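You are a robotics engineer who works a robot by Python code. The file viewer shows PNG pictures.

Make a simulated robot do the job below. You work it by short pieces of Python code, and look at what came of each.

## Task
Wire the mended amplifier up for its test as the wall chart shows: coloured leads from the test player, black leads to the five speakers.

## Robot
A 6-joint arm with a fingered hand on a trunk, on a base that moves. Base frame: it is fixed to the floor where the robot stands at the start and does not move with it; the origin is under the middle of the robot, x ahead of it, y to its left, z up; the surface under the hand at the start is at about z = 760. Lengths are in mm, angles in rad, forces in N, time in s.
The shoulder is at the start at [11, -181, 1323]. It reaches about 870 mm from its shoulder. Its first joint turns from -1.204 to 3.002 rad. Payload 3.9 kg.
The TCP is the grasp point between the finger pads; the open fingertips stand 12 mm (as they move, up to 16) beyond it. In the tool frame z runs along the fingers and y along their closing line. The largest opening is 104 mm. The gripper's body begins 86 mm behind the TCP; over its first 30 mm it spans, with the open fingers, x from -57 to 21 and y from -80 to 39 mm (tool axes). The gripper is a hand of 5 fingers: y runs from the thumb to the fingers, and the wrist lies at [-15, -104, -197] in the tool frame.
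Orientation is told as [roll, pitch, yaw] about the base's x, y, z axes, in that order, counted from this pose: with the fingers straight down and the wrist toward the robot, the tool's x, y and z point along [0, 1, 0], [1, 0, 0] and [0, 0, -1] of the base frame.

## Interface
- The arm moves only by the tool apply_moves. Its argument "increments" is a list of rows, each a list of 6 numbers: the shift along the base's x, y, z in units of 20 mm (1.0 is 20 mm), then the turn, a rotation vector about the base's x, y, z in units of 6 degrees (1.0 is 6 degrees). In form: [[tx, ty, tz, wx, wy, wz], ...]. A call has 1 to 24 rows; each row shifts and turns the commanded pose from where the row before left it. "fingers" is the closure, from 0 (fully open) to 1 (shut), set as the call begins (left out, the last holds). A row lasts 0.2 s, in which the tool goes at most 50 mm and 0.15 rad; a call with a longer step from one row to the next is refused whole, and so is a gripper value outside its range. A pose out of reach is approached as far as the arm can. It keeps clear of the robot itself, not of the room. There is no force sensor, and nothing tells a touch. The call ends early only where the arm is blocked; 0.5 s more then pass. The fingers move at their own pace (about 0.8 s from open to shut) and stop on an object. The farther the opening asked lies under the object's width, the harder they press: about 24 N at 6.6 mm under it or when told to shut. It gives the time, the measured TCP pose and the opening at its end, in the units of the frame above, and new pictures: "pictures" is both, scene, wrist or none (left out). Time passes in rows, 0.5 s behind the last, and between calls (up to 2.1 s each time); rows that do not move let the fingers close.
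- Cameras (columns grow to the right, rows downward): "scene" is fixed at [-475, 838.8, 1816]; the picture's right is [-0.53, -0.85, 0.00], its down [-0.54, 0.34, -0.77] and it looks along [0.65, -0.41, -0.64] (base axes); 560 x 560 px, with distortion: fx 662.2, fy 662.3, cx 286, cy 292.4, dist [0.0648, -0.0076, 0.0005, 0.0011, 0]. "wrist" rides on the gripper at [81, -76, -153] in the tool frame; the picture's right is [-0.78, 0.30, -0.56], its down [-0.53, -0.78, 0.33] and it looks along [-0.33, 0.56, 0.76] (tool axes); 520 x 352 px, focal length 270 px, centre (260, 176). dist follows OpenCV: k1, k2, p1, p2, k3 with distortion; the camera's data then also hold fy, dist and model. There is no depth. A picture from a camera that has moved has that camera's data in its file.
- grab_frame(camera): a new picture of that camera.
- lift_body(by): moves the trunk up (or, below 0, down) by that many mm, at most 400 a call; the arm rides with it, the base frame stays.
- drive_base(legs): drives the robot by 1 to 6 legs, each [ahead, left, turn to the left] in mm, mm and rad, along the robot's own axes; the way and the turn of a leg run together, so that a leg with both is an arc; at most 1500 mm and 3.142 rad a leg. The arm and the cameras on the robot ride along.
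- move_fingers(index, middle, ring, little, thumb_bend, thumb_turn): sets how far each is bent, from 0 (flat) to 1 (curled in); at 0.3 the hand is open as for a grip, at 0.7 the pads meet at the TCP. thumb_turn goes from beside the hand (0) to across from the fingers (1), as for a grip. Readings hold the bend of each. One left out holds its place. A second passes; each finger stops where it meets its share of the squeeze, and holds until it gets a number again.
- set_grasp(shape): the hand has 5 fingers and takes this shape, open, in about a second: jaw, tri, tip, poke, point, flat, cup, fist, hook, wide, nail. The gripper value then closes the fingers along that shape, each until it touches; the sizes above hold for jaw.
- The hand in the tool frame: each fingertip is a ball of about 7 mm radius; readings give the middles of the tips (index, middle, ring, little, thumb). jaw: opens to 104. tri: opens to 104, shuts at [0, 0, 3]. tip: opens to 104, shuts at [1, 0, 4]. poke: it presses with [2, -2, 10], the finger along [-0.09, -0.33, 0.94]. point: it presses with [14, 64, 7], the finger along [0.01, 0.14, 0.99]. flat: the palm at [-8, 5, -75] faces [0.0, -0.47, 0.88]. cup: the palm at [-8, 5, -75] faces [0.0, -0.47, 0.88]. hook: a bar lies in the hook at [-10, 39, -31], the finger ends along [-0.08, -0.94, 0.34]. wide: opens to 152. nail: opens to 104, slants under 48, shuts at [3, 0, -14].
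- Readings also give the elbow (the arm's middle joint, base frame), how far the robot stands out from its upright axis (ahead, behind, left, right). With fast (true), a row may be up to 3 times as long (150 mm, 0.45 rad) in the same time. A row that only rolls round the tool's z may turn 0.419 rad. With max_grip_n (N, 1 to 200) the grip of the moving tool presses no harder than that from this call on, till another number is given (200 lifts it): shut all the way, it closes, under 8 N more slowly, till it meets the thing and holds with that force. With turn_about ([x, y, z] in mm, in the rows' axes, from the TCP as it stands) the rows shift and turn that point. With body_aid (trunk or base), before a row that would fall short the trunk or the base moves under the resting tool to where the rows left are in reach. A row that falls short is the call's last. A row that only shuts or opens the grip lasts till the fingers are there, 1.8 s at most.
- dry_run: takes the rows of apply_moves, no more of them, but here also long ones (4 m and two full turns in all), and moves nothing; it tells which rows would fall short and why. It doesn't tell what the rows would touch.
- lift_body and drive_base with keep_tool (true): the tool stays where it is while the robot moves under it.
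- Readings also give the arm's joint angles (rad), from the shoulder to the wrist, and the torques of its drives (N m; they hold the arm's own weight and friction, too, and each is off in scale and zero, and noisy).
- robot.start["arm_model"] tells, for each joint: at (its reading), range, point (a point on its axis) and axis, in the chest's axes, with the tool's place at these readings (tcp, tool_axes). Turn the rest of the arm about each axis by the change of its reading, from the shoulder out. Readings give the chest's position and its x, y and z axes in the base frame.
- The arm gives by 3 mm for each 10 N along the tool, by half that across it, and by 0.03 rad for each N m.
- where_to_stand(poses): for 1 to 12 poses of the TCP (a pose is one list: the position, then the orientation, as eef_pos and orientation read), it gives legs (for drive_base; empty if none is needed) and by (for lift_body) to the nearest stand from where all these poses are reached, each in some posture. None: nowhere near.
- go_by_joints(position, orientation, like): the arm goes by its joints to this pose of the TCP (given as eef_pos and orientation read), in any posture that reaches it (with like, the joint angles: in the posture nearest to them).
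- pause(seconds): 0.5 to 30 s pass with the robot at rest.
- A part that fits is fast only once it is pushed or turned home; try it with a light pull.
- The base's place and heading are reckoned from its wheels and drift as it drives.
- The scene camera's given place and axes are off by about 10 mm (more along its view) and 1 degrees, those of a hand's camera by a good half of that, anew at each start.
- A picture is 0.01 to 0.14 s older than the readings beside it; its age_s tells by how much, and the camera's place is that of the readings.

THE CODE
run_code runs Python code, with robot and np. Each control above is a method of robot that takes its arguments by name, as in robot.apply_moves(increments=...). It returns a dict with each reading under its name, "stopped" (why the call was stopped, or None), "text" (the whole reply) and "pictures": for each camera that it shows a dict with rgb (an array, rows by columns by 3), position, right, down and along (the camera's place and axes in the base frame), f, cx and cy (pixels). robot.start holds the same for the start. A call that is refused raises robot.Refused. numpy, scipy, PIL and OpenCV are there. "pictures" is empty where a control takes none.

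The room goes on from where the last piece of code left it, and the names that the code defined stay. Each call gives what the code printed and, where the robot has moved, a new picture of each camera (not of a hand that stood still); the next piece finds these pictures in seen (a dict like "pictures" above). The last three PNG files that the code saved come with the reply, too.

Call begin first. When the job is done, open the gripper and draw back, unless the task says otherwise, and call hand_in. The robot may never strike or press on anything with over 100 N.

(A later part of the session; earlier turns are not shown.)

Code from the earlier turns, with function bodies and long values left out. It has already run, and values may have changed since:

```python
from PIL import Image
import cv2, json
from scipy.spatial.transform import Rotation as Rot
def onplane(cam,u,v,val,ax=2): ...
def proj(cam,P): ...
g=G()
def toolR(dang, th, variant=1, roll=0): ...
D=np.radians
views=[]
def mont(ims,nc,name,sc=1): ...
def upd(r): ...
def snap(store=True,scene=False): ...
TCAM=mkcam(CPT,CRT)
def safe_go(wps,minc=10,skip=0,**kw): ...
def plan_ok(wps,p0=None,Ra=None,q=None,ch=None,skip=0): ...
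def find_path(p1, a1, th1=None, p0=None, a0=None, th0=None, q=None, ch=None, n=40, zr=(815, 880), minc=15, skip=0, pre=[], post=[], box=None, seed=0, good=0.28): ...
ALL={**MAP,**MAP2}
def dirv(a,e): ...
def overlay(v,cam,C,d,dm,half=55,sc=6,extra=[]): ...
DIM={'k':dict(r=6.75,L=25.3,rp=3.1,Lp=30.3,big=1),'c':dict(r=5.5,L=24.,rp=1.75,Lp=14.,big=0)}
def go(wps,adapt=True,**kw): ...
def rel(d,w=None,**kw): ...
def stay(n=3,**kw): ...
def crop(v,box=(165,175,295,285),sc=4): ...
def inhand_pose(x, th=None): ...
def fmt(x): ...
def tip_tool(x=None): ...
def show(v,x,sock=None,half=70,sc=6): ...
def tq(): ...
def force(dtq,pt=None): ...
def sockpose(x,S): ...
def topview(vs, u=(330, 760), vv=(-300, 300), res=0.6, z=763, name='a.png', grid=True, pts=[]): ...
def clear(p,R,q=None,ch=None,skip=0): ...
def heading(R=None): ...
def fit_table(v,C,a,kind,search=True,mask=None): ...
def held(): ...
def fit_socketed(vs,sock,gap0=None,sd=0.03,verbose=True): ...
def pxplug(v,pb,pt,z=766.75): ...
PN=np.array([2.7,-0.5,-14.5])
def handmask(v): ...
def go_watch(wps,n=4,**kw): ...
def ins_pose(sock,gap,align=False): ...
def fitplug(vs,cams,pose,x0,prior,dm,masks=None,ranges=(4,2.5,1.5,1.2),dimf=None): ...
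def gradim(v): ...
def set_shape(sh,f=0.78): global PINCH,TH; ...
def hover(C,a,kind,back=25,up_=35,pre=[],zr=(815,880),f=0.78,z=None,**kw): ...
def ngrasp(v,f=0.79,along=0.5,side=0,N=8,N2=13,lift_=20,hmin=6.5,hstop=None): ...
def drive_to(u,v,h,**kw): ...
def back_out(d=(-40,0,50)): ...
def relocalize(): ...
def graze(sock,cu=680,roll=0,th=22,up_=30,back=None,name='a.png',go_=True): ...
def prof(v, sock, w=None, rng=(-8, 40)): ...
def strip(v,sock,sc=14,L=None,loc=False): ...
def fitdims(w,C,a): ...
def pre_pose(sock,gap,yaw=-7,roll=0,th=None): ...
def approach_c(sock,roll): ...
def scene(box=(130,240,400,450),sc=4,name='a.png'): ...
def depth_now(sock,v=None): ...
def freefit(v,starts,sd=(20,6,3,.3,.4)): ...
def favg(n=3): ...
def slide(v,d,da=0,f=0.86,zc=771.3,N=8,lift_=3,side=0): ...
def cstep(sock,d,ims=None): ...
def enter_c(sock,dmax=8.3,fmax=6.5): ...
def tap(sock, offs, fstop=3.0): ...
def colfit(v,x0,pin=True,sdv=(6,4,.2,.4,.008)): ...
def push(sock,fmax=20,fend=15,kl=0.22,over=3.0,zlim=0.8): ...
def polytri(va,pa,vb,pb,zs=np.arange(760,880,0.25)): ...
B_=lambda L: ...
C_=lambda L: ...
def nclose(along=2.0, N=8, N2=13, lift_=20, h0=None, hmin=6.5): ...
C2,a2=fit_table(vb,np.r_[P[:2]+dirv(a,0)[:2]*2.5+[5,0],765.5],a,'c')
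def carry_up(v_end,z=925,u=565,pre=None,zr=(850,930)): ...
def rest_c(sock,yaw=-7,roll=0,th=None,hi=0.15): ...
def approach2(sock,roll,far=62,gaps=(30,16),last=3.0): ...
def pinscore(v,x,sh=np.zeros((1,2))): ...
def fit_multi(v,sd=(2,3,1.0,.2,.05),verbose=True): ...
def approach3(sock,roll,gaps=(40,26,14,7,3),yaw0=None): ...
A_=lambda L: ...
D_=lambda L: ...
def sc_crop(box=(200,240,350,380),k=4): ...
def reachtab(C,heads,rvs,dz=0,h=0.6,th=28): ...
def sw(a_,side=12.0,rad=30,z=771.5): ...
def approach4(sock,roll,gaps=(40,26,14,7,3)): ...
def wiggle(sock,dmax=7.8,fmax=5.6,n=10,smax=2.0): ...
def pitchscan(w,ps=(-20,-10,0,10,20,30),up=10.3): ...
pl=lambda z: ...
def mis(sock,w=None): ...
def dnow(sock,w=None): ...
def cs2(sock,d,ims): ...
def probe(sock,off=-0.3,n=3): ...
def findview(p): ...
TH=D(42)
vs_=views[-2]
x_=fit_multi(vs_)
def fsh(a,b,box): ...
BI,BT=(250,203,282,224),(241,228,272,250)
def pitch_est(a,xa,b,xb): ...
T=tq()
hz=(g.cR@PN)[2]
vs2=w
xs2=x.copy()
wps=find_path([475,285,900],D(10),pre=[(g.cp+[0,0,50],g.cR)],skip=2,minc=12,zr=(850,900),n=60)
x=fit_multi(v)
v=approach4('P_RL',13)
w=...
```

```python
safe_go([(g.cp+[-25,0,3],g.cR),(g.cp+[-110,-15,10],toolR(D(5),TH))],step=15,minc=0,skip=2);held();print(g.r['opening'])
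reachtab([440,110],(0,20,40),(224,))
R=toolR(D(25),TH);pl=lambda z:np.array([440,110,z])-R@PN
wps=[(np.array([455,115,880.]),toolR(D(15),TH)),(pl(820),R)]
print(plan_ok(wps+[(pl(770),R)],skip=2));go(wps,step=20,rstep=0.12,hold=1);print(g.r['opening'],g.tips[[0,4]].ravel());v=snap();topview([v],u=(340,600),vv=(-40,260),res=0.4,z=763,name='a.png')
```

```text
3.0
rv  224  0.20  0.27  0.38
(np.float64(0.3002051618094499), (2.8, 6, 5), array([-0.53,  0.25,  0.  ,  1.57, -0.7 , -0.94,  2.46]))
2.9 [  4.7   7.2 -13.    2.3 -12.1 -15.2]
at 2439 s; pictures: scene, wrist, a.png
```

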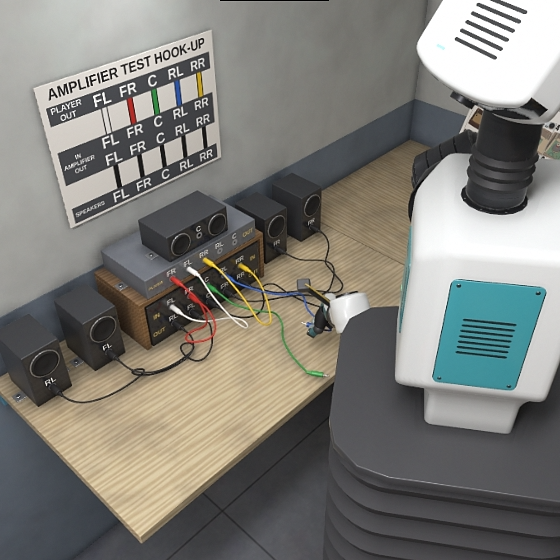

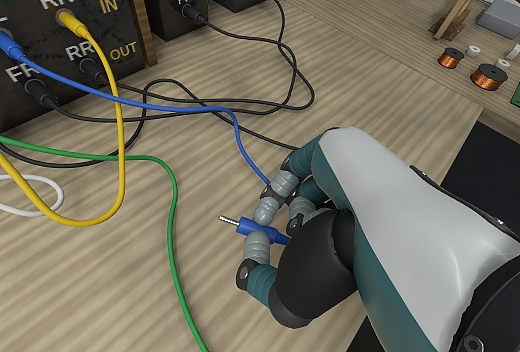

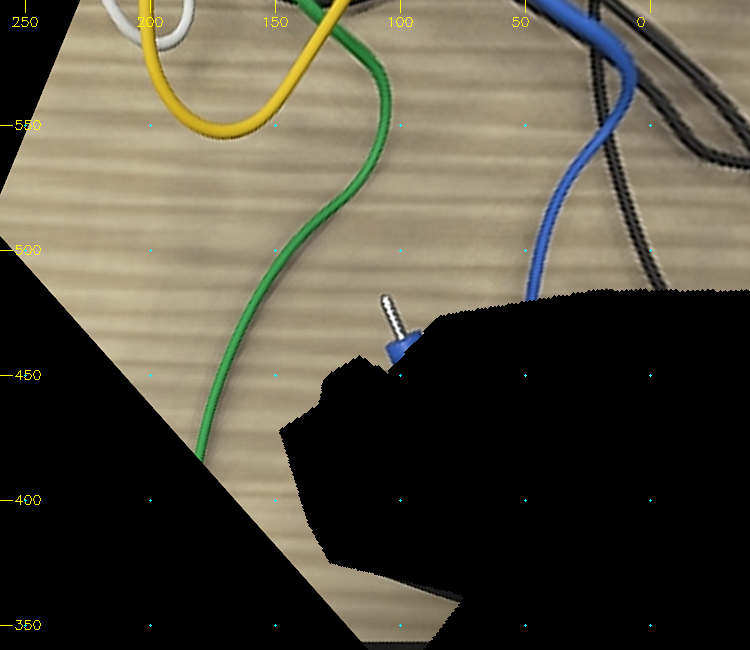

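```python
R=toolR(D(55),TH);pl=lambda z:np.array([472,100,z])-R@PN
wps=[(pl(800),R),(pl(778),R)];print(plan_ok(wps+[(pl(768),R)],skip=2));go(wps,step=12,rstep=0.08,hold=2);T=tq();hz=(g.cR@PN)[2];ims=[]
for i in range(7):
    rel([0,0,-1.3],tol=7);f_=force(tq()-T,PN);w=snap();h=w['p'][2]+hz-760;print('%.1f %.1f'%(g.cp[2]+hz-760,h),f_,g.r['opening']);ims.append(crop(w,(195,185,305,265),4))
    if f_[2]>5 or h<11.3: break
stay(3,fingers=0.84);g.hold=False;stay(3);w=snap();ims.append(crop(w,(195,185,305,265),4));mont(ims,4,'a.png');C,a=fit_table(w,w['p']+w['R']@PN*[1,1,0]-[0,0,w['p'][2]-765.5],D(55),'c')
print('pinch',w['p']+w['R']@PN)
```

```text
(np.float64(0.3996866017145629), (0.8, 6, 5), array([-0.6 ,  0.48,  0.  ,  1.46, -0.65, -0.44,  2.31]))
16.7 16.7 [-2.85 -0.96  3.15] 3.1
15.4 15.7 [0.23 0.3  0.15] 3.1
14.1 14.5 [-2.24 -0.97  2.85] 3.1
12.8 12.8 [-2.56 -1.4   3.89] 3.1
11.5 12.0 [-2.19 -0.89  3.58] 3.1
10.2 10.7 [-0.52 -0.29  4.17] 3.0
table fit [470.76 103.98] 75.1 deg score 11.7
pinch [471.94 100.19 770.22]
at 2447 s; pictures: scene, wrist, a.png
```

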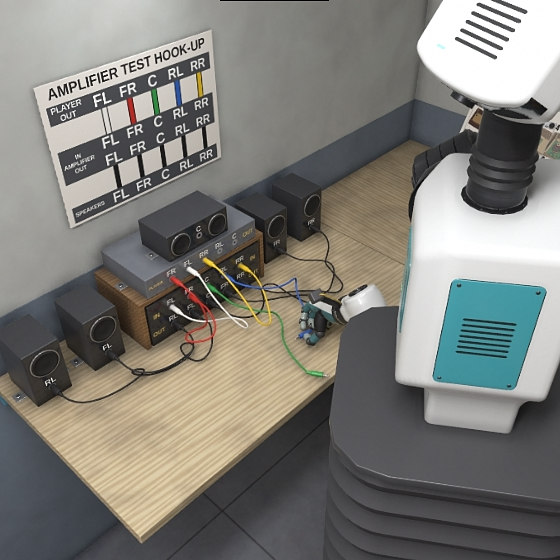

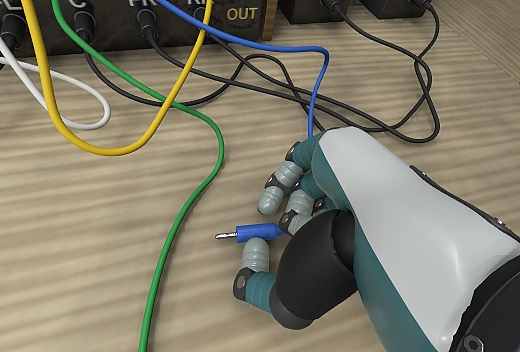

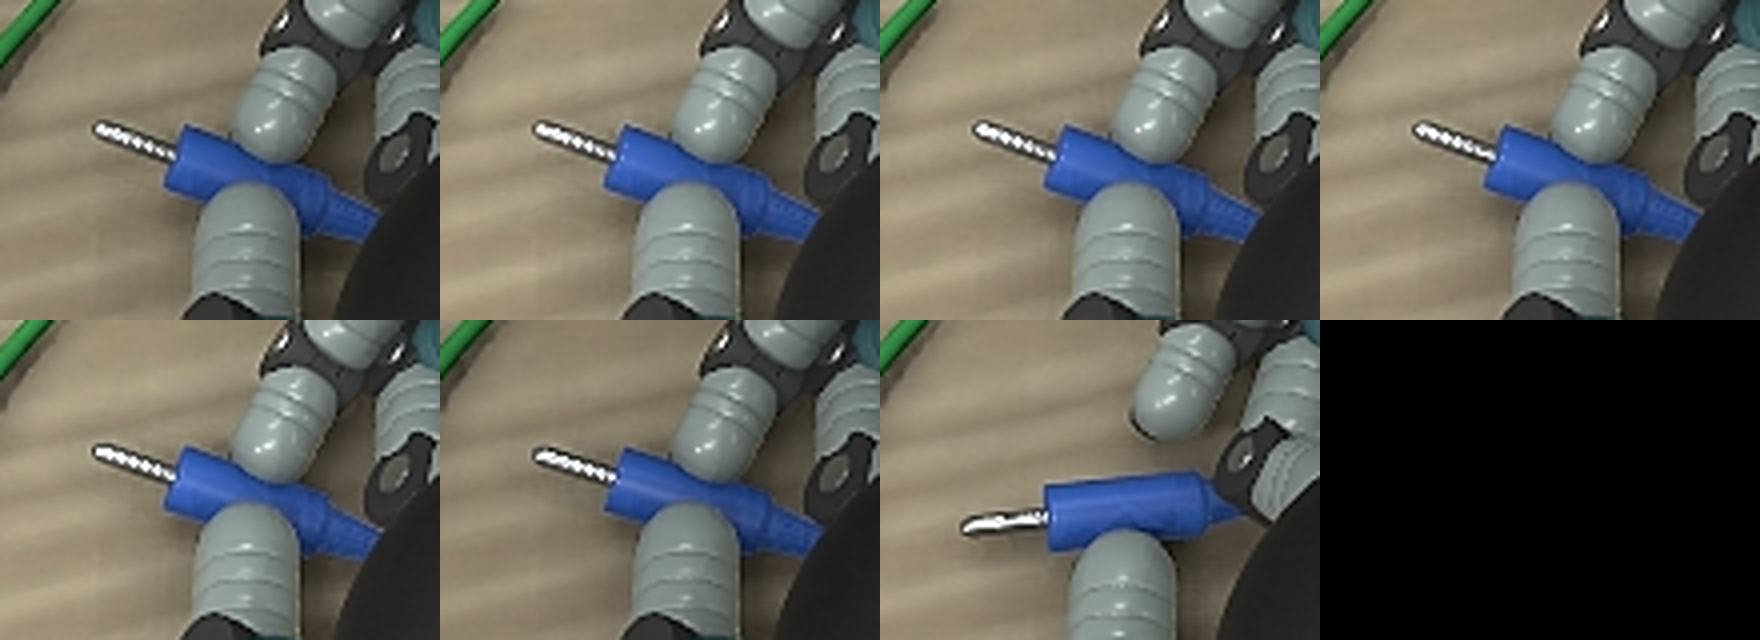

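```python
C,a=pxplug(w,(256.5,233),(215.5,236.7),765.5);C,a=fit_table(w,C,a,'c',search=False)
R=toolR(a,TH);dp=g.cp-w['p'];p=np.r_[(C-dirv(a,0)*1.2+dirv(a+np.pi/2,0)*1.0)[:2],774.5]-R@PN+dp*[1,1,0]
go([(g.cp+[0,0,3],g.cR),(p,R)],step=3,rstep=0.08,hold=2,adapt=False);w=snap();C2,a2=fit_table(w,C,a,'c');print('pinch',w['p']+w['R']@PN,np.degrees(heading()))
Image.fromarray(overlay(w,w['cam'],C2,dirv(a2,0),DIM['c'],60,6)).save('a.png')
```

```text
[469.44 103.52 765.5 ] 79.48728663847862
table fit [470.04 103.78] 80.2 deg score 29.5
margin -1.32 jump 0.95 minq6 0.03 [-0.65  0.89  0.    1.38 -2.56  0.03  4.32]
Traceback (most recent call last):
  File "code332", line 3, in <module>
    go([(g.cp+[0,0,3],g.cR),(p,R)],step=3,rstep=0.08,hold=2,adapt=False);w=snap();C2,a2=fit_table(w,C,a,'c');print('pinch',w['p']+w['R']@PN,np.degrees(heading()))
    ~~^^^^^^^^^^^^^^^^^^^^^^^^^^^^^^^^^^^^^^^^^^^^^^^^^^^^^^^^^^^^^^^^^^
  File "code30", line 4, in go
    r=_go(wps,**kw)
  File "code15", line 6, in go
    check(P); raise RuntimeError('path not ok')
              ^^^^^^^^^^^^^^^^^^^^^^^^^^^^^^^^^
RuntimeError: path not ok
at 2447 s; pictures: none, as the robot has not moved
```

```python
stay(2,fingers=0.8);rel([0,0,30],step=6);drive_to(15,235,0.6,keep_tool=True);w=snap();Image.fromarray(crop(w,(160,160,330,320),4)).save('b.png');C,a=fit_table(w,C,a,'c')
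```

```text
base [ 11.94 232.87   0.6 ] tcp [476.1  102.06 786.13]
table fit [473.9  105.79] 83.5 deg score 8.2
at 2452 s; pictures: scene, wrist, b.png
```

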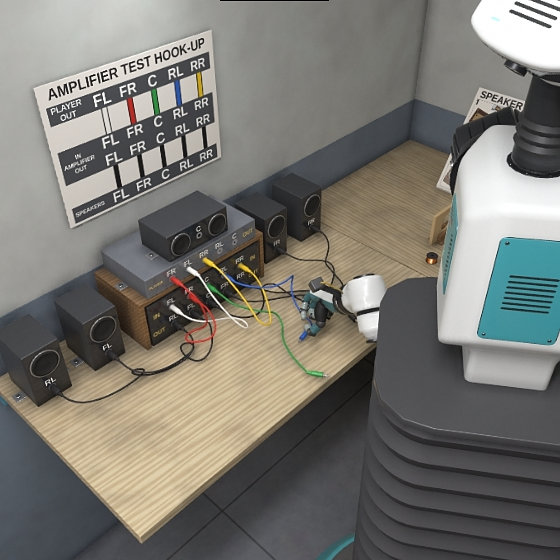

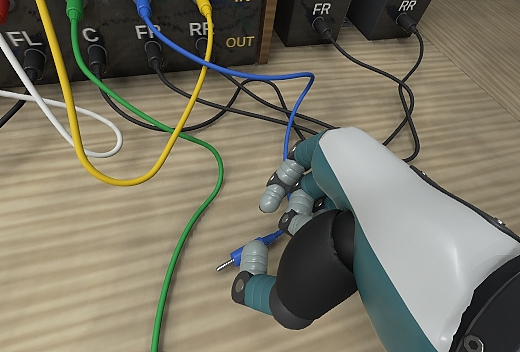

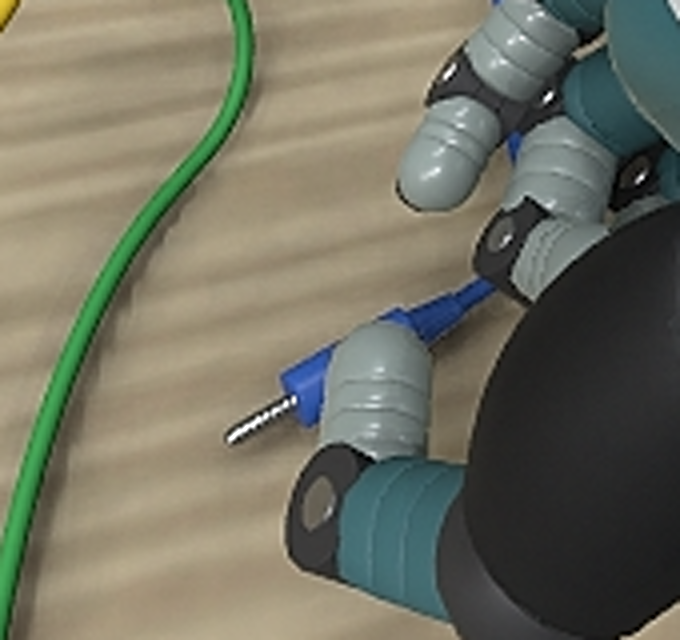

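```python
upd(robot.pause(seconds=2));w=snap();A=onplane(w['cam'],160+297/4,160+398/4,765.5);B_=onplane(w['cam'],160+226/4,160+439/4,765.5);a=np.arctan2(*(B_-A)[1::-1]);C=A-dirv(a,0)*12.6;print(C,np.degrees(a))
reachtab(C,(90,105,120),(100,128));v=hover(C,a,'c',zr=(805,830))
```

```text
[468.88 103.44 765.5 ] 103.63458998796565
rv  100  0.40  0.53  0.52
rv  128  0.47  0.45  0.46
path q 0.36 (33.3, 6, 5) [array([475.,  93., 805.]), array([474.,  84., 811.]), array([474.,  84., 786.])]
table fit [469.86 104.92] 104.3 deg score 47.7
at 2456 s; pictures: scene, wrist, a.png
```

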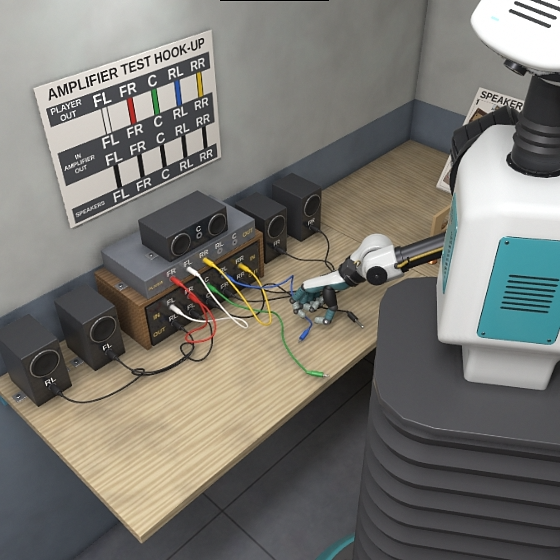

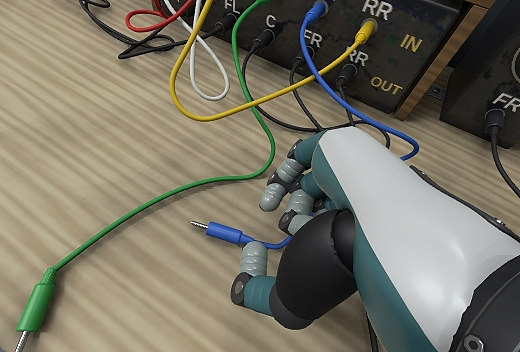

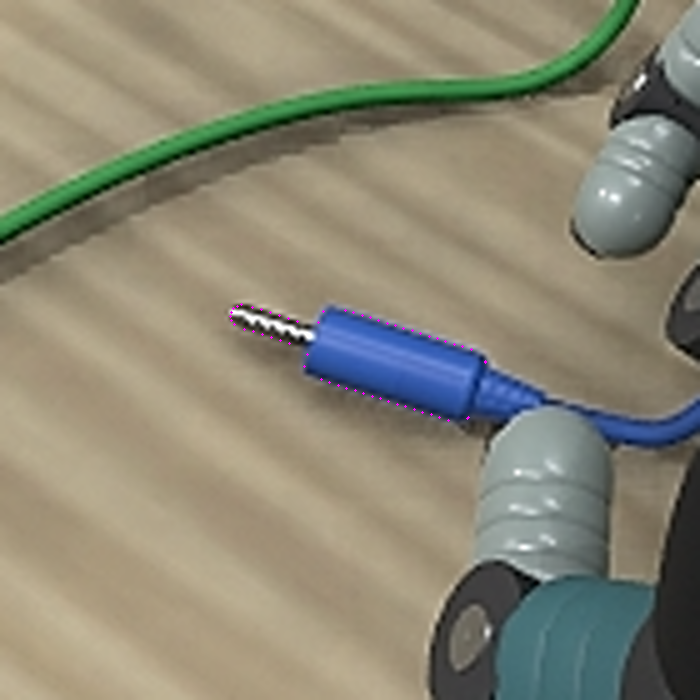

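```python
def pitch_est(a,xa,b,xb,k=18.0):
    si,ci=fsh(a,b,BI);st,ct=fsh(a,b,BT);C,d=inhand_pose(xa);uv=proj(TCAM,[C,C+d]);ax=(uv[1]-uv[0]);ax/=ax@ax
    dl=np.degrees((si-st)@ax/k);dy=np.degrees(xb[3]-xa[3]-0.43*(xb[4]-xa[4]));print('index',si,'%.2f'%ci,'thumb',st,'%.2f'%ct,'line yaw %.1f, apparent %.1f -> pitch %.1f'%(dl,dy,-(dy-dl)/0.43));return -(dy-dl)/0.43
v=ngrasp(v,f=0.8,along=1.8,N=12,N2=0);print(g.r['opening'],g.ih0);g.ih0[2]=10.6;g.ih0[4]=0;vs_=views[-2];x_=fit_multi(vs_);x=fit_multi(v);pitch_est(vs_,x_,v,x)
```

```text
table fit [468.56 104.62] 103.9 deg score 31.7
 down 11.7/11.2/0.4N 10.3/10.0/0.7N 9.0/10.1/0.3N 8.0/8.5/-2.0N 6.8/8.2/3.4N
 shut [  3.3   7.6 -13.8   2.  -11.7 -16.3]
 on bench C [-2.36  1.   11.67] yaw 0.0 pitch 0.1 pinch [-4.73  2.05 14.53]
 lifted [  3.3   7.6 -13.8   2.  -11.7 -16.3]
multi score 40.1 C [-2.39  2.29 11.62] yaw 2.4 pitch -0.0 pin 0.76
6.0 [-2.36  1.   11.67  0.    0.  ]
multi score 39.0 C [-2.67  1.37 10.55] yaw 2.6 pitch -0.3 pin 0.83
multi score 41.0 C [-2.25  1.83 10.57] yaw 2.5 pitch -0.0 pin 0.75
index [-0.75  0.12] 0.99 thumb [-0.5   0.25] 1.00 line yaw 0.6, apparent -0.2 -> pitch 1.8
at 2464 s; pictures: scene, wrist, b.png
```

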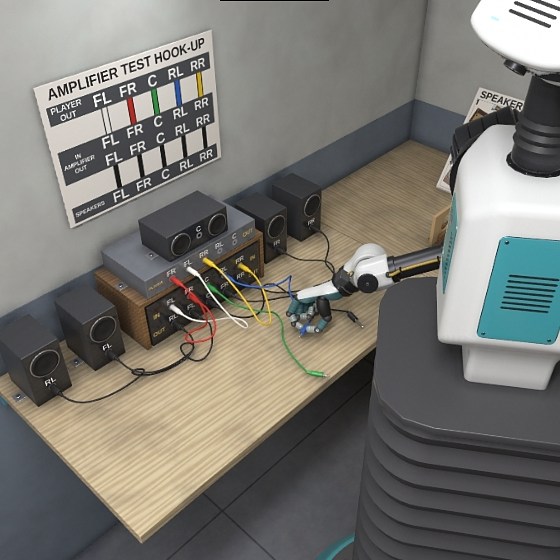

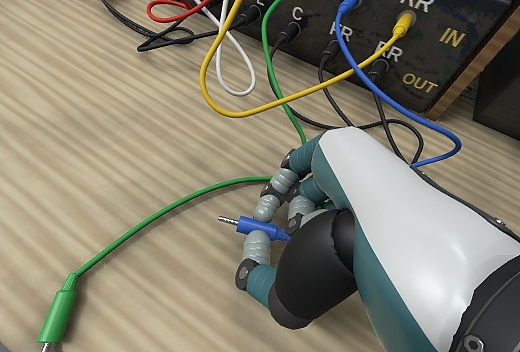

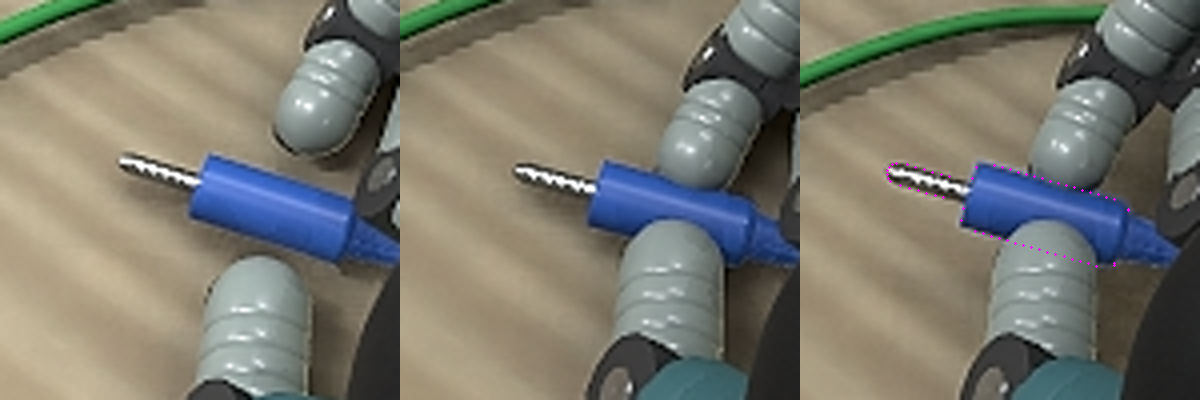

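```python
g.ih0[2]=11.3;x_=fit_multi(vs_)
wps=find_path([525,108,935],0,pre=[(g.cp+[-8,0,60],g.cR)],skip=2,minc=12,zr=(880,935),n=60);go_watch(wps)
drive_to(15,333,0.6,keep_tool=True);held();print(g.r['opening'])
safe_go([(np.array([565,142,935.]),toolR(D(0),TH))],skip=2,step=12,hold=2);held()
v=relocalize();x=fit_multi(v);g.ih=x;pitch_est(vs_,x_,v,x);print(g.r['opening'])
```

```text
multi score 38.7 C [-2.74  1.68 11.24] yaw 2.5 pitch -0.3 pin 0.83
path q 0.12 (39.8, 6, 5) [array([462., 108., 833.]), array([493., 108., 884.]), array([525., 108., 935.])]
    [462. 108. 833.] 104 [  3.3   7.6 -13.8   2.9 -12.1 -15.4] 5.6
    [474. 106. 855.] 83 [  3.3   7.6 -13.8   2.9 -12.1 -15.4] 5.6
    [487. 108. 873.] 63 [  3.3   7.6 -13.8   2.9 -12.1 -15.4] 5.6
    [498. 108. 894.] 42 [  3.3   7.6 -13.8   2.9 -12.1 -15.4] 5.6
    [513. 108. 914.] 21 [  3.3   7.6 -13.8   2.9 -12.1 -15.4] 5.6
    [526. 107. 936.] -0 [  3.3   7.6 -13.8   3.6 -12.2 -15.5] 5.6
base [ 19.66 334.86   0.61] tcp [526.65 110.67 935.53]
5.6
loc 2 rings shift [-0.21 -0.  ] -0.01 deg res 0.03 view dev [-0.   -0.   -0.26] vs cmd [-0.31 -0.21  0.2 ] [0.06 0.11 0.06]
multi score 32.2 C [-2.3   1.92 11.26] yaw -2.2 pitch -0.2 pin 0.85
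index [-0.75  0.25] 0.97 thumb [-0.88 -0.5 ] 0.98 line yaw -0.7, apparent -4.7 -> pitch 9.4
5.6
at 2477 s; pictures: scene, wrist, c.png
```

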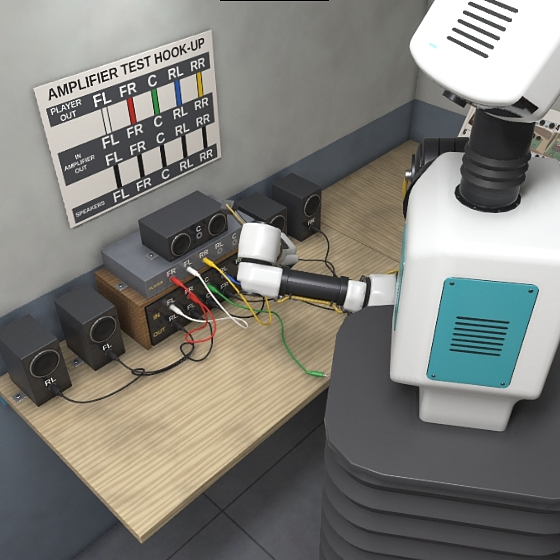

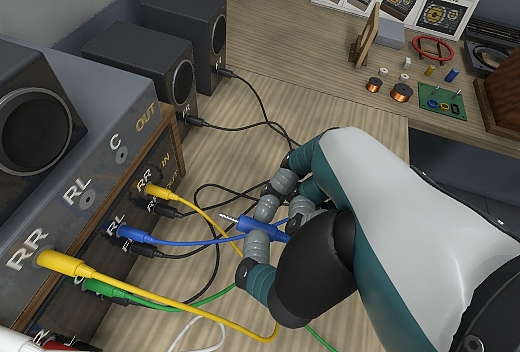

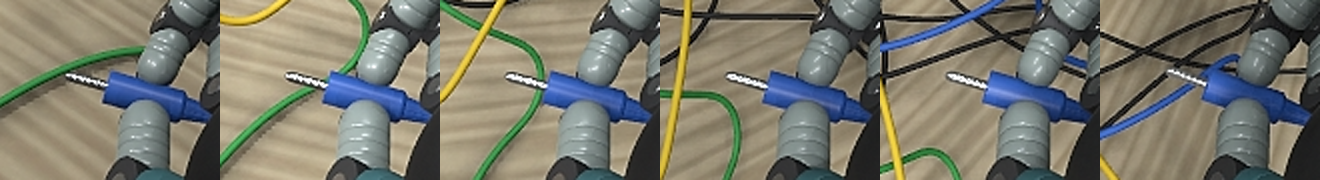

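```python
g.ih0[4]=D(8);g.ih0[2]=11.3+2*np.tan(D(8));g.ih=fit_multi(v);g.roll=D(12)
p,R=ins_pose('P_RL',-9,True);print(clear(p,R,None,None,2))
v=approach4('P_RL',12)
for w in views[-5:]: pitch_est(vs_,x_,w,fit_multi(w,verbose=False))
mont([crop(w,(210,195,290,255),8) for w in (vs_,v)],2,'b.png')
```

```text
multi score 28.3 C [-2.14  1.76 11.54] yaw 4.0 pitch 8.0 pin 0.73
(6.0, 50, 1)
   C [-1.67  2.18 11.55] yaw 0.9 pitch 8.0 sc 37 rings 2 tip-sock [-53.79  -0.5   -0.38] dir -3.0 -0.5
   C [-1.57  2.27 11.52] yaw 0.7 pitch 8.0 sc 39 rings 1 tip-sock [-39.54  -0.26  -0.18] dir -3.1 -0.5
   C [-1.55  2.27 11.54] yaw 0.7 pitch 8.0 sc 39 rings 1 tip-sock [-26.3   -0.43   0.11] dir -3.1 -0.6
   C [-2.08  3.11 11.58] yaw 2.1 pitch 8.0 sc 33 rings 0 tip-sock [-14.    -0.13   0.01] dir -3.0 -0.6
   C [-3.11  2.98 11.53] yaw 2.7 pitch 8.0 sc 29 rings 0 tip-sock [-7.16  0.52  0.13] dir -2.4 -0.4
   C [-3.05  3.02 11.55] yaw 2.9 pitch 8.0 sc 32 rings 0 tip-sock [-3.72  0.82  0.26] dir -1.5 -0.2
(4.8, 7, 1) op 4.5
index [-0.62  0.75] 0.97 thumb [-1.62 -0.5 ] 0.98 line yaw -2.7, apparent -5.3 -> pitch 6.2
index [-0.38  0.88] 0.98 thumb [-1.62 -0.38] 0.97 line yaw -3.2, apparent -5.3 -> pitch 5.0
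index [-0.25  2.  ] 0.98 thumb [-0.88  1.  ] 0.97 line yaw -1.8, apparent -4.0 -> pitch 5.0
index [-0.25  2.  ] 0.98 thumb [-0.75  1.  ] 0.97 line yaw -1.6, apparent -3.4 -> pitch 4.3
index [-0.38  2.  ] 0.98 thumb [-0.75  1.  ] 0.96 line yaw -1.3, apparent -3.1 -> pitch 4.2
at 2485 s; pictures: scene, wrist, a.png, b.png
```

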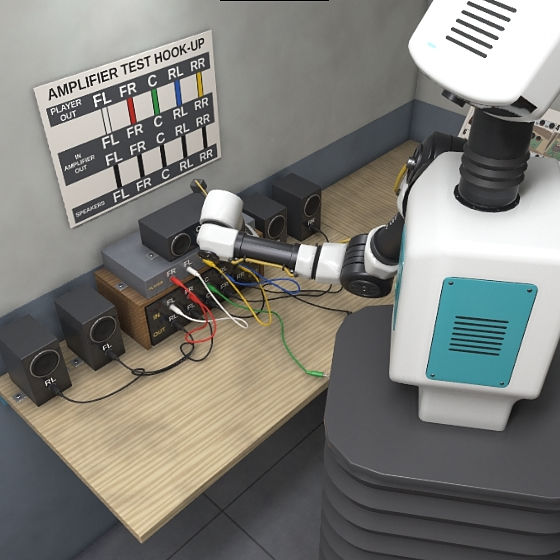

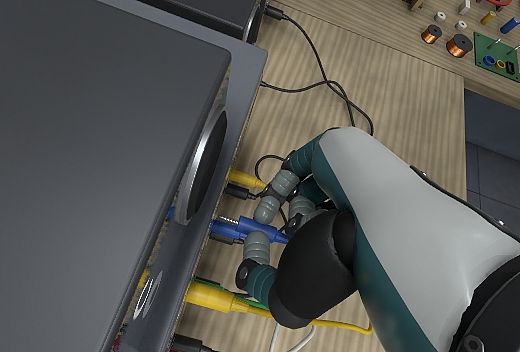

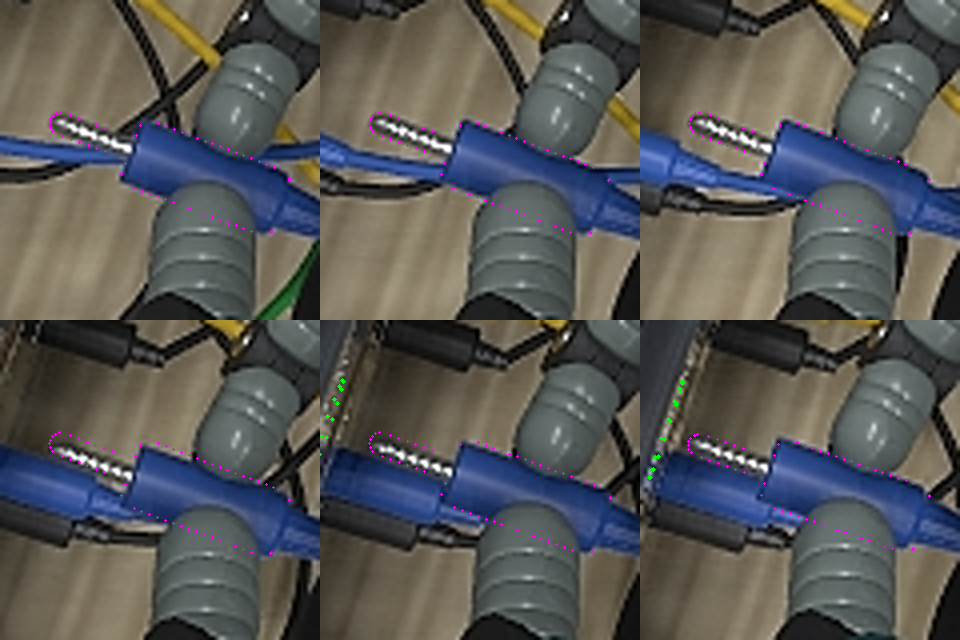

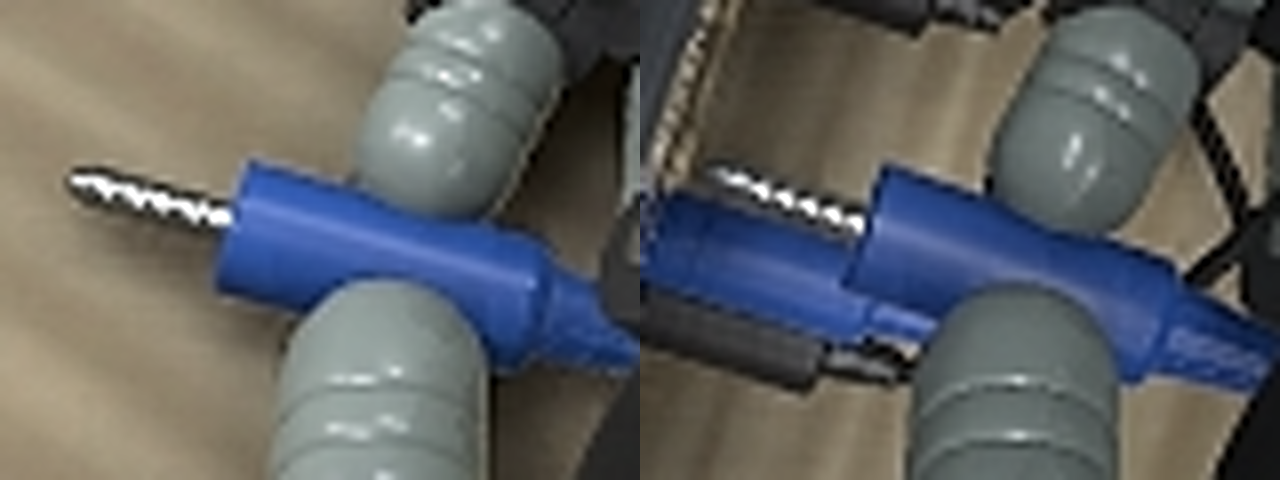

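```python
x_old=g.ih.copy();tip_old=g.cR@tip_tool(x_old)
g.ih0=np.array([-1.9,2.7,10.9,0,D(5)]);ws_=[snap() for i in range(3)];xs=[]
for w in ws_:
    x,inf=fitplug([w],[TCAM],inhand_pose,np.array([-1.9,2.7,10.9,D(1.3),D(5)]),lambda x:(x-g.ih0)/(0.5,3,.2,.2,.005),g.dm,[handmask(w)],ranges=(1.5,1.2));xs.append(x);print(fmt(x))
g.ih=np.mean(xs,0);dd=g.cR@inhand_pose(g.ih)[1];dl=tip_old-g.cR@tip_tool();print('dir',np.degrees(dd[1:]),'tip move',dl,'raw tip',w['p']+w['R']@tip_tool()-ALL['P_RL'])
Image.fromarray(show(w,g.ih,'P_RL',40,10)).save('a.png')
```

```text
C [-1.66  2.74 10.92] yaw 2.1 pitch 5.0
C [-1.65  2.73 10.92] yaw 2.0 pitch 5.0
C [-1.66  2.73 10.92] yaw 2.0 pitch 5.0
dir [-1.33 -3.31] tip move [-0.75  0.04  2.21] raw tip [-2.41 -0.36 -2.65]
at 2485 s; pictures: a.png
```

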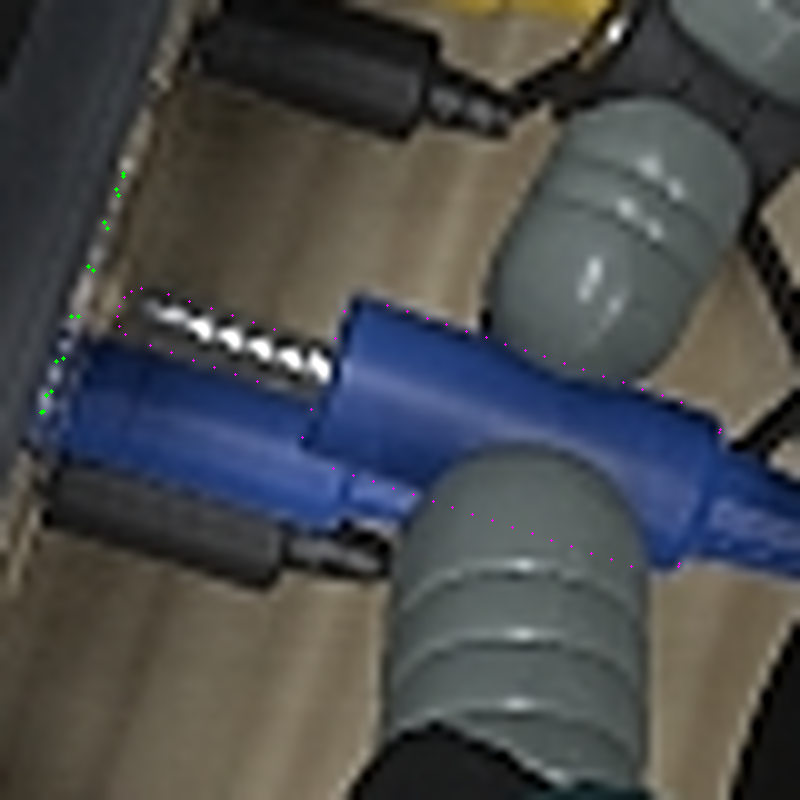

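```python
w_=np.cross(dd,[1,0,0])*0.8;arm=g.cR@tip_tool();rel(np.array([-0.75,0.2,2.3])+arm-Rot.from_rotvec(w_).as_matrix()@arm,w_,step=3,hold=2)
w=snap();print('raw tip',w['p']+w['R']@tip_tool()-ALL['P_RL']);g.dep=-3;g.off=0;probe('P_RL',0)
```

```text
raw tip [-3.68 -0.52  0.22]
[3.8 0.  0. ] dep 0.8 real 0.8 F [-0.09 -0.5  -0.12] along -1.6 yaw 0.9 op 4.5 pinch [-27.67  -2.37   2.28]
[1. 0. 0.] dep 1.8 real 2.2 F [ 0.   -0.38 -0.19] along -1.7 yaw 1.0 op 4.5 pinch [-26.41  -1.79   3.65]
[1. 0. 0.] dep 2.8 real 2.4 F [ 0.06 -0.3  -0.14] along -1.7 yaw 1.0 op 4.5 pinch [-26.16  -1.71   3.8 ]
[1. 0. 0.] dep 3.8 real 1.2 F [-1.08  0.01  0.15] along -2.8 yaw 2.4 op 4.5 pinch [-26.19  -2.28   4.21]
at 2489 s; pictures: scene, wrist, b.png
```

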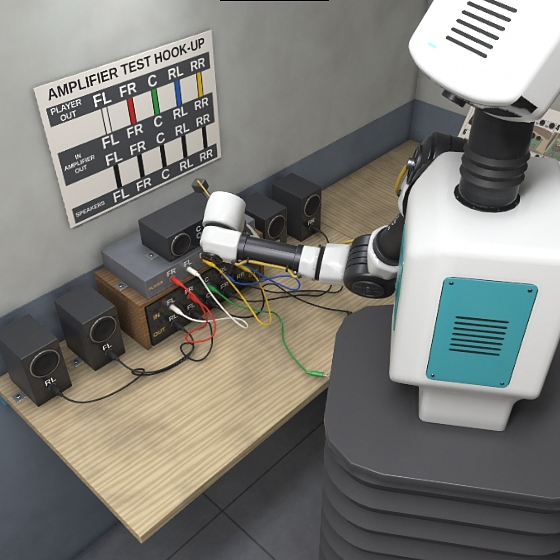

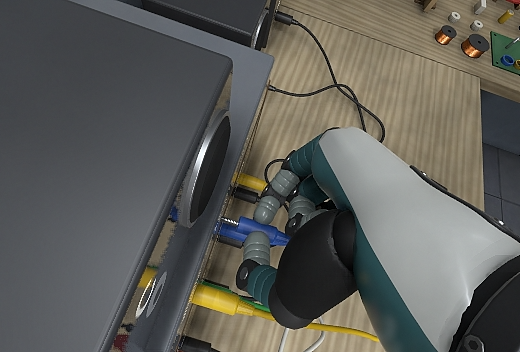

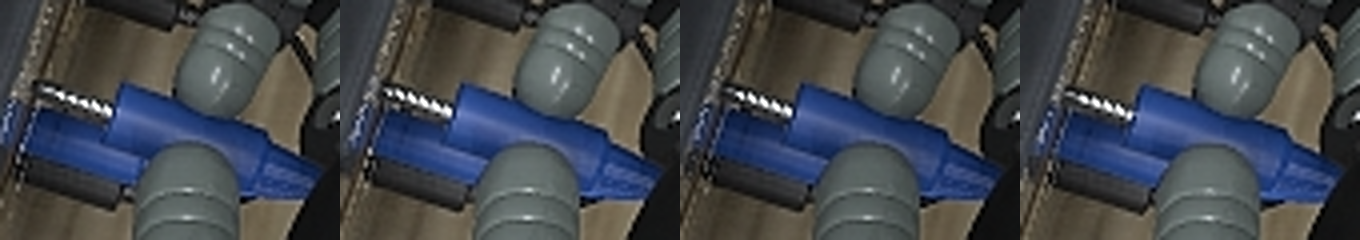

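```python
def goon(sock,steps,rmax=7.7,fmax=5.6,opmin=2.3):
    ims=[]
    for d_ in steps:
        d_=np.array(d_,float)
        if -g.f[0]>4.3: d_[0]*=0.3
        f,r=cs2(sock,d_,ims)
        if g.r['opening']<opmin or -f[0]>fmax or r>rmax: break
    mont(ims,4,'b.png')
goon('P_RL',[(1.0,0.6,0.2),(1.0,0.2,0.4),(0.9,0,0),(0.8,0.4,-0.5),(0.8,-0.4,0.6)])
```

```text
[1.  0.6 0.2] dep 4.8 real 1.9 F [-1.49 -0.7  -0.42] along -3.1 yaw 2.6 op 4.5 pinch [-25.67  -2.01   4.53]
[1.  0.2 0.4] dep 5.8 real 3.3 F [-2.66 -0.71 -0.43] along -2.8 yaw 1.9 op 3.9 pinch [-23.01  -1.45   5.36]
[0.9 0.  0. ] dep 6.7 real 4.2 F [-3.68 -0.41 -0.44] along -2.8 yaw 1.4 op 3.9 pinch [-22.09  -1.14   4.11]
[ 0.8  0.4 -0.5] dep 7.5 real 3.5 F [-3.89 -0.75 -0.51] along -3.2 yaw 0.7 op 4.4 pinch [-22.38  -0.82   3.62]
[ 0.8 -0.4  0.6] dep 8.3 real 6.6 F [-2.71  0.19 -0.85] along -2.3 yaw 1.5 op 4.4 pinch [-20.12  -0.84   4.36]
at 2494 s; pictures: scene, wrist, b.png
```

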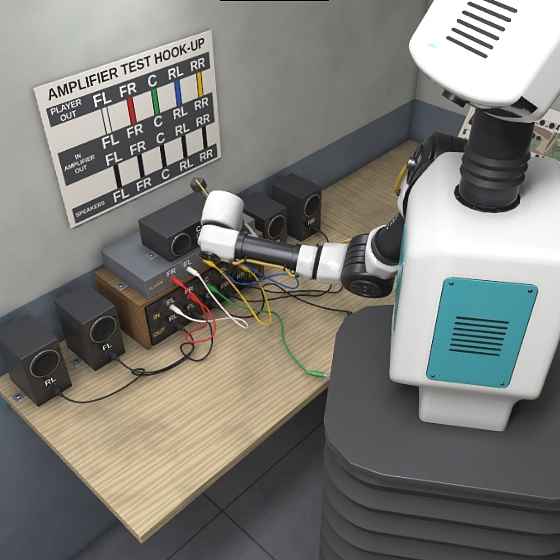

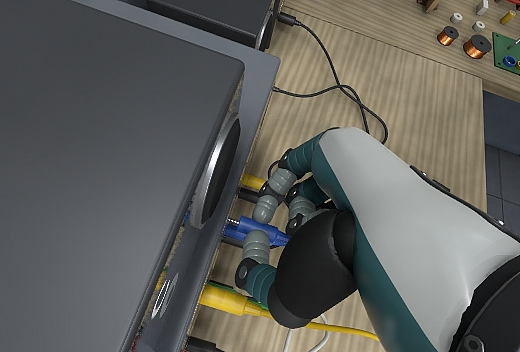

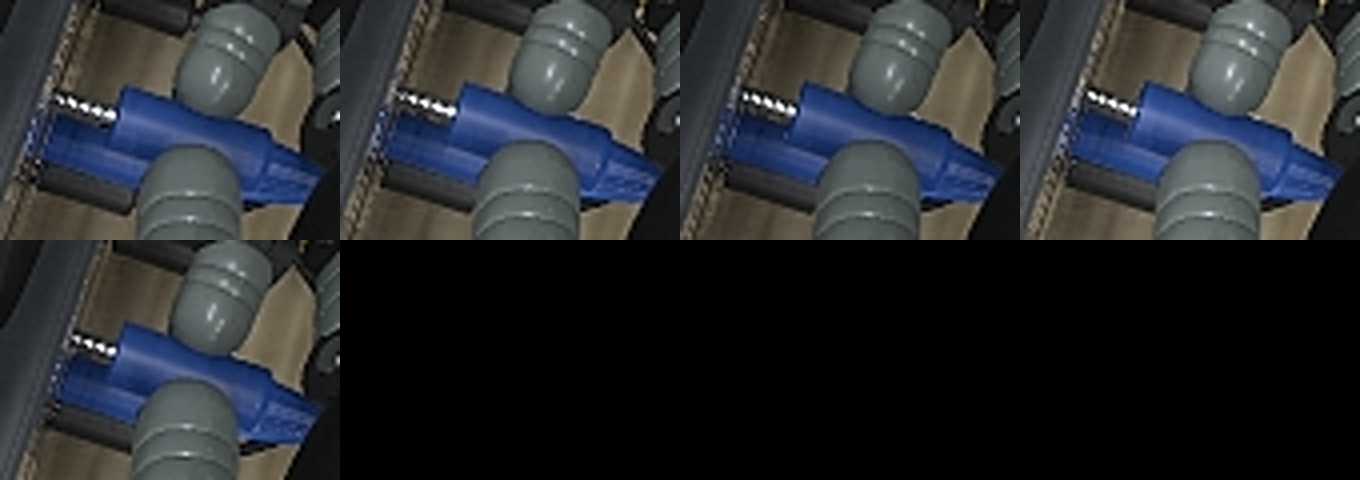

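```python
goon('P_RL',[(1.0,0,0),(0.9,0.2,-0.4),(0.9,-0.2,0.4),(0.8,0,0)],rmax=8.0,fmax=6)
```

```text
[1. 0. 0.] dep 9.3 real 7.1 F [-3.03  0.04 -0.69] along -2.4 yaw 0.9 op 4.4 pinch [-19.69  -0.99   4.43]
[ 0.9  0.2 -0.4] dep 10.2 real 7.7 F [-3.38 -0.3  -1.14] along -2.1 yaw 0.4 op 4.3 pinch [-19.24  -0.7    4.09]
[ 0.9 -0.2  0.4] dep 11.1 real 7.9 F [-5.69  0.39  0.18] along -2.2 yaw 0.4 op 4.3 pinch [-18.95  -0.83   4.09]
[0.2 0.  0. ] dep 11.3 real 7.9 F [-5.46  0.5  -0.25] along -2.2 yaw 0.9 op 4.3 pinch [-19.37  -0.71   4.26]
at 2497 s; pictures: scene, wrist, b.png
```

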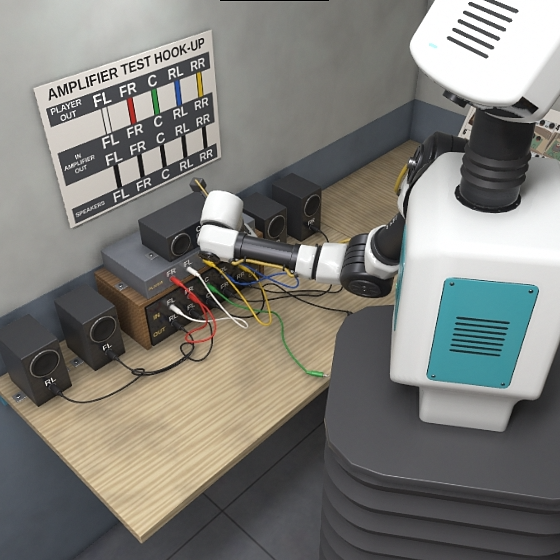

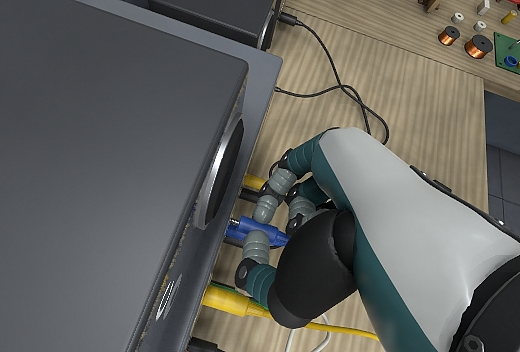

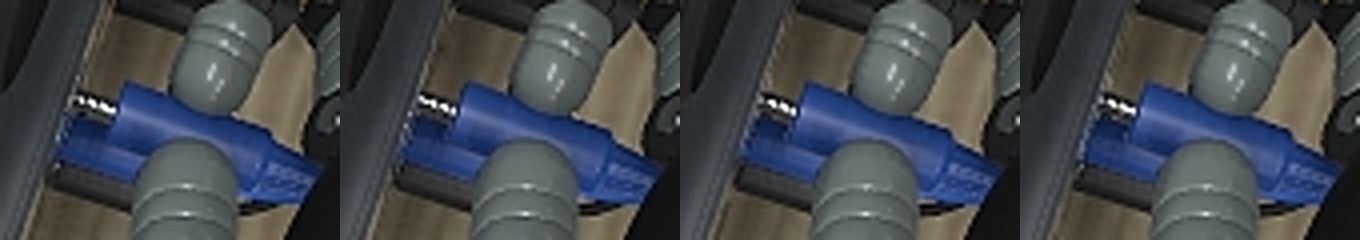

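```python
_fs=fit_socketed
def fit_socketed(vs,sock,gap0=None,sd=0.03,verbose=True):
    gp=getattr(g,'gaphint',None)
    if gp is None: return _fs(vs,sock,gap0,sd,verbose)
    g.gaphint=None;S=ALL[sock];Ms=[]
    for v in vs:
        M=handmask(v).astype(np.uint8);a,b=proj(v['cam'],[S+[-2,0,0],S+[40,0,0]]);cv2.line(M,tuple(np.round(a).astype(int)),tuple(np.round(b).astype(int)),1,9);Ms.append(M>0)
    x,inf=fitplug(vs,[v['cam'] for v in vs],lambda x:sockpose(x,S+x[3:]),[gp,0,0,0,0,0],lambda x:np.r_[(x[0]-gp)/0.4,x[1:3]/sd,x[3:]/0.4],g.dm,Ms,ranges=(1.8,1.5,1.2))
    print('gap %.1f yaw %.1f pitch %.1f'%(x[0],*np.degrees(x[1:3])),x[3:]);return x
g.gaphint=6.2;x=rest_c('P_RL')
v=snap();mont([strip(v,n,12,25.3) for n in ('P_RL','P_RR')],2,'a.png')
```

```text
gap 6.2 yaw -0.0 pitch -0.5 [0.03 0.11 0.1 ]
 before closing, error [-0.48 -0.57  0.29]
 regrip sep 19.4 [  1.5   9.1   4.3  -0.6 -10.3   1.7] [ 0.4  -1.17 -0.31]
  push adv:moved/F 4:2.2/6N 6:2.9/8N 8:3.6/11N 10:7.3/10N 12:7.5/9N 14:7.9/14N 16:9.8/17N lat [0.5 0.7] F [-16.72   1.5    1.23] [ 1.5  9.1  4.3 -2.1 -9.8  1.9]
  pull [ 2.23 -1.37 -2.77]
 rings 2 res 0.01 dev [ 0.02  0.28 -0.32]
gap -0.1 yaw -0.6 pitch 0.3 [ 0.    0.09 -0.27] score 33 next best 33 at 3.5
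 GAP P_RL 0.02 [-0.89  0.44] [ 0.    0.09 -0.05]
DONE P_RL
at 2526 s; pictures: scene, wrist, c.png, a.png
```

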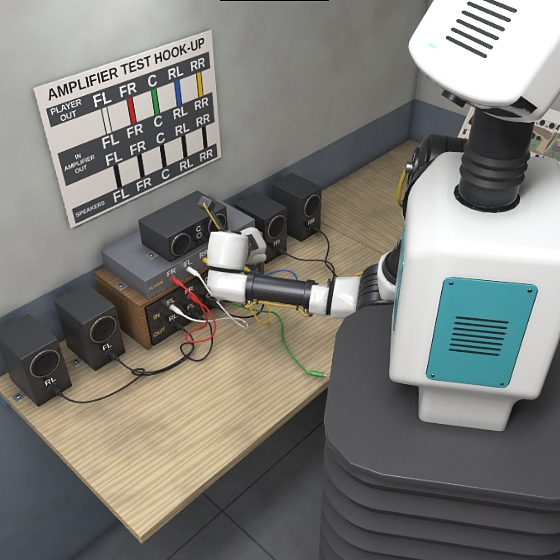

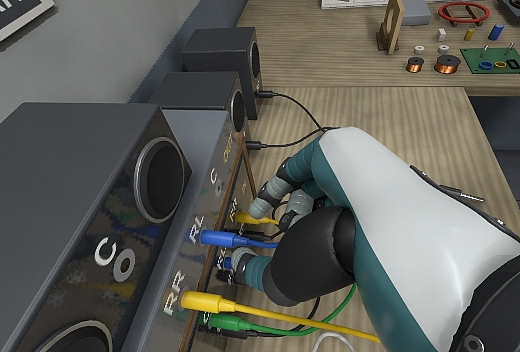

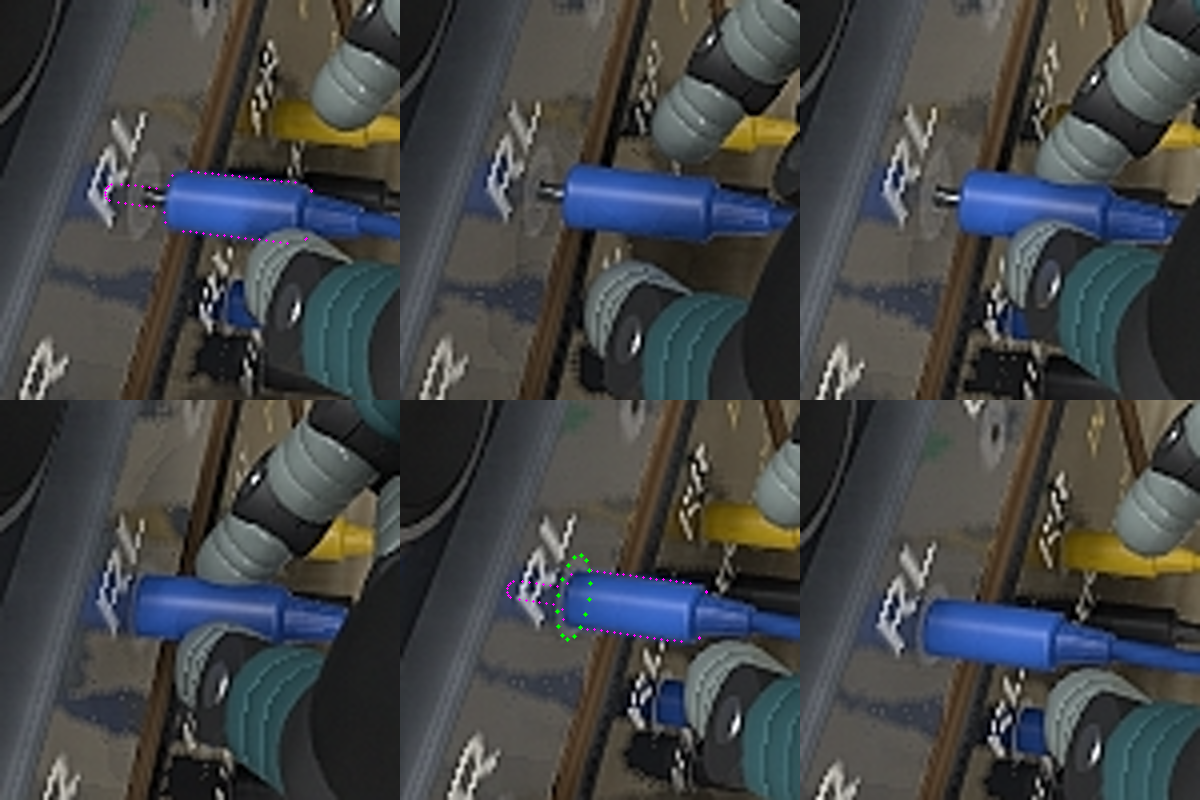

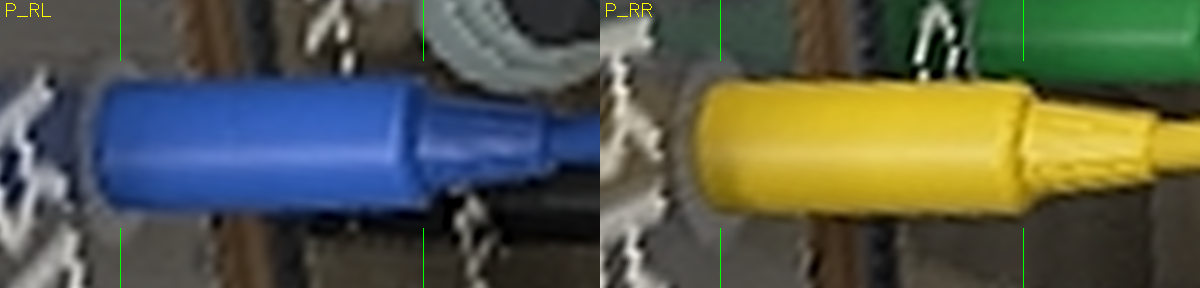

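```python
back_out((-60,0,15));set_shape('nail');reachtab([369,175],(180,195,205,212,220),(40,80,120,160,200));reachtab([369,175],(205,212,220),(80,120,160),dz=-60);reachtab([369,175],(205,212,220),(80,120,160),h=0.8)
```

```text
rv   40  0.45  0.30  0.15  0.06 -0.03
rv   80  0.54  0.34  0.19  0.09 -0.01
rv  120  0.62  0.39  0.23  0.12  0.02
rv  160  0.64  0.41  0.27  0.17  0.06
rv  200  0.65  0.43  0.30  0.21  0.10
rv   80  0.16  0.04 -0.09
rv  120  0.22  0.11 -0.03
rv  160  0.28  0.17  0.05
rv   80  0.47  0.36  0.24
rv  120  0.51  0.41  0.30
rv  160  0.55  0.45  0.34
at 2531 s; pictures: scene, wrist
```

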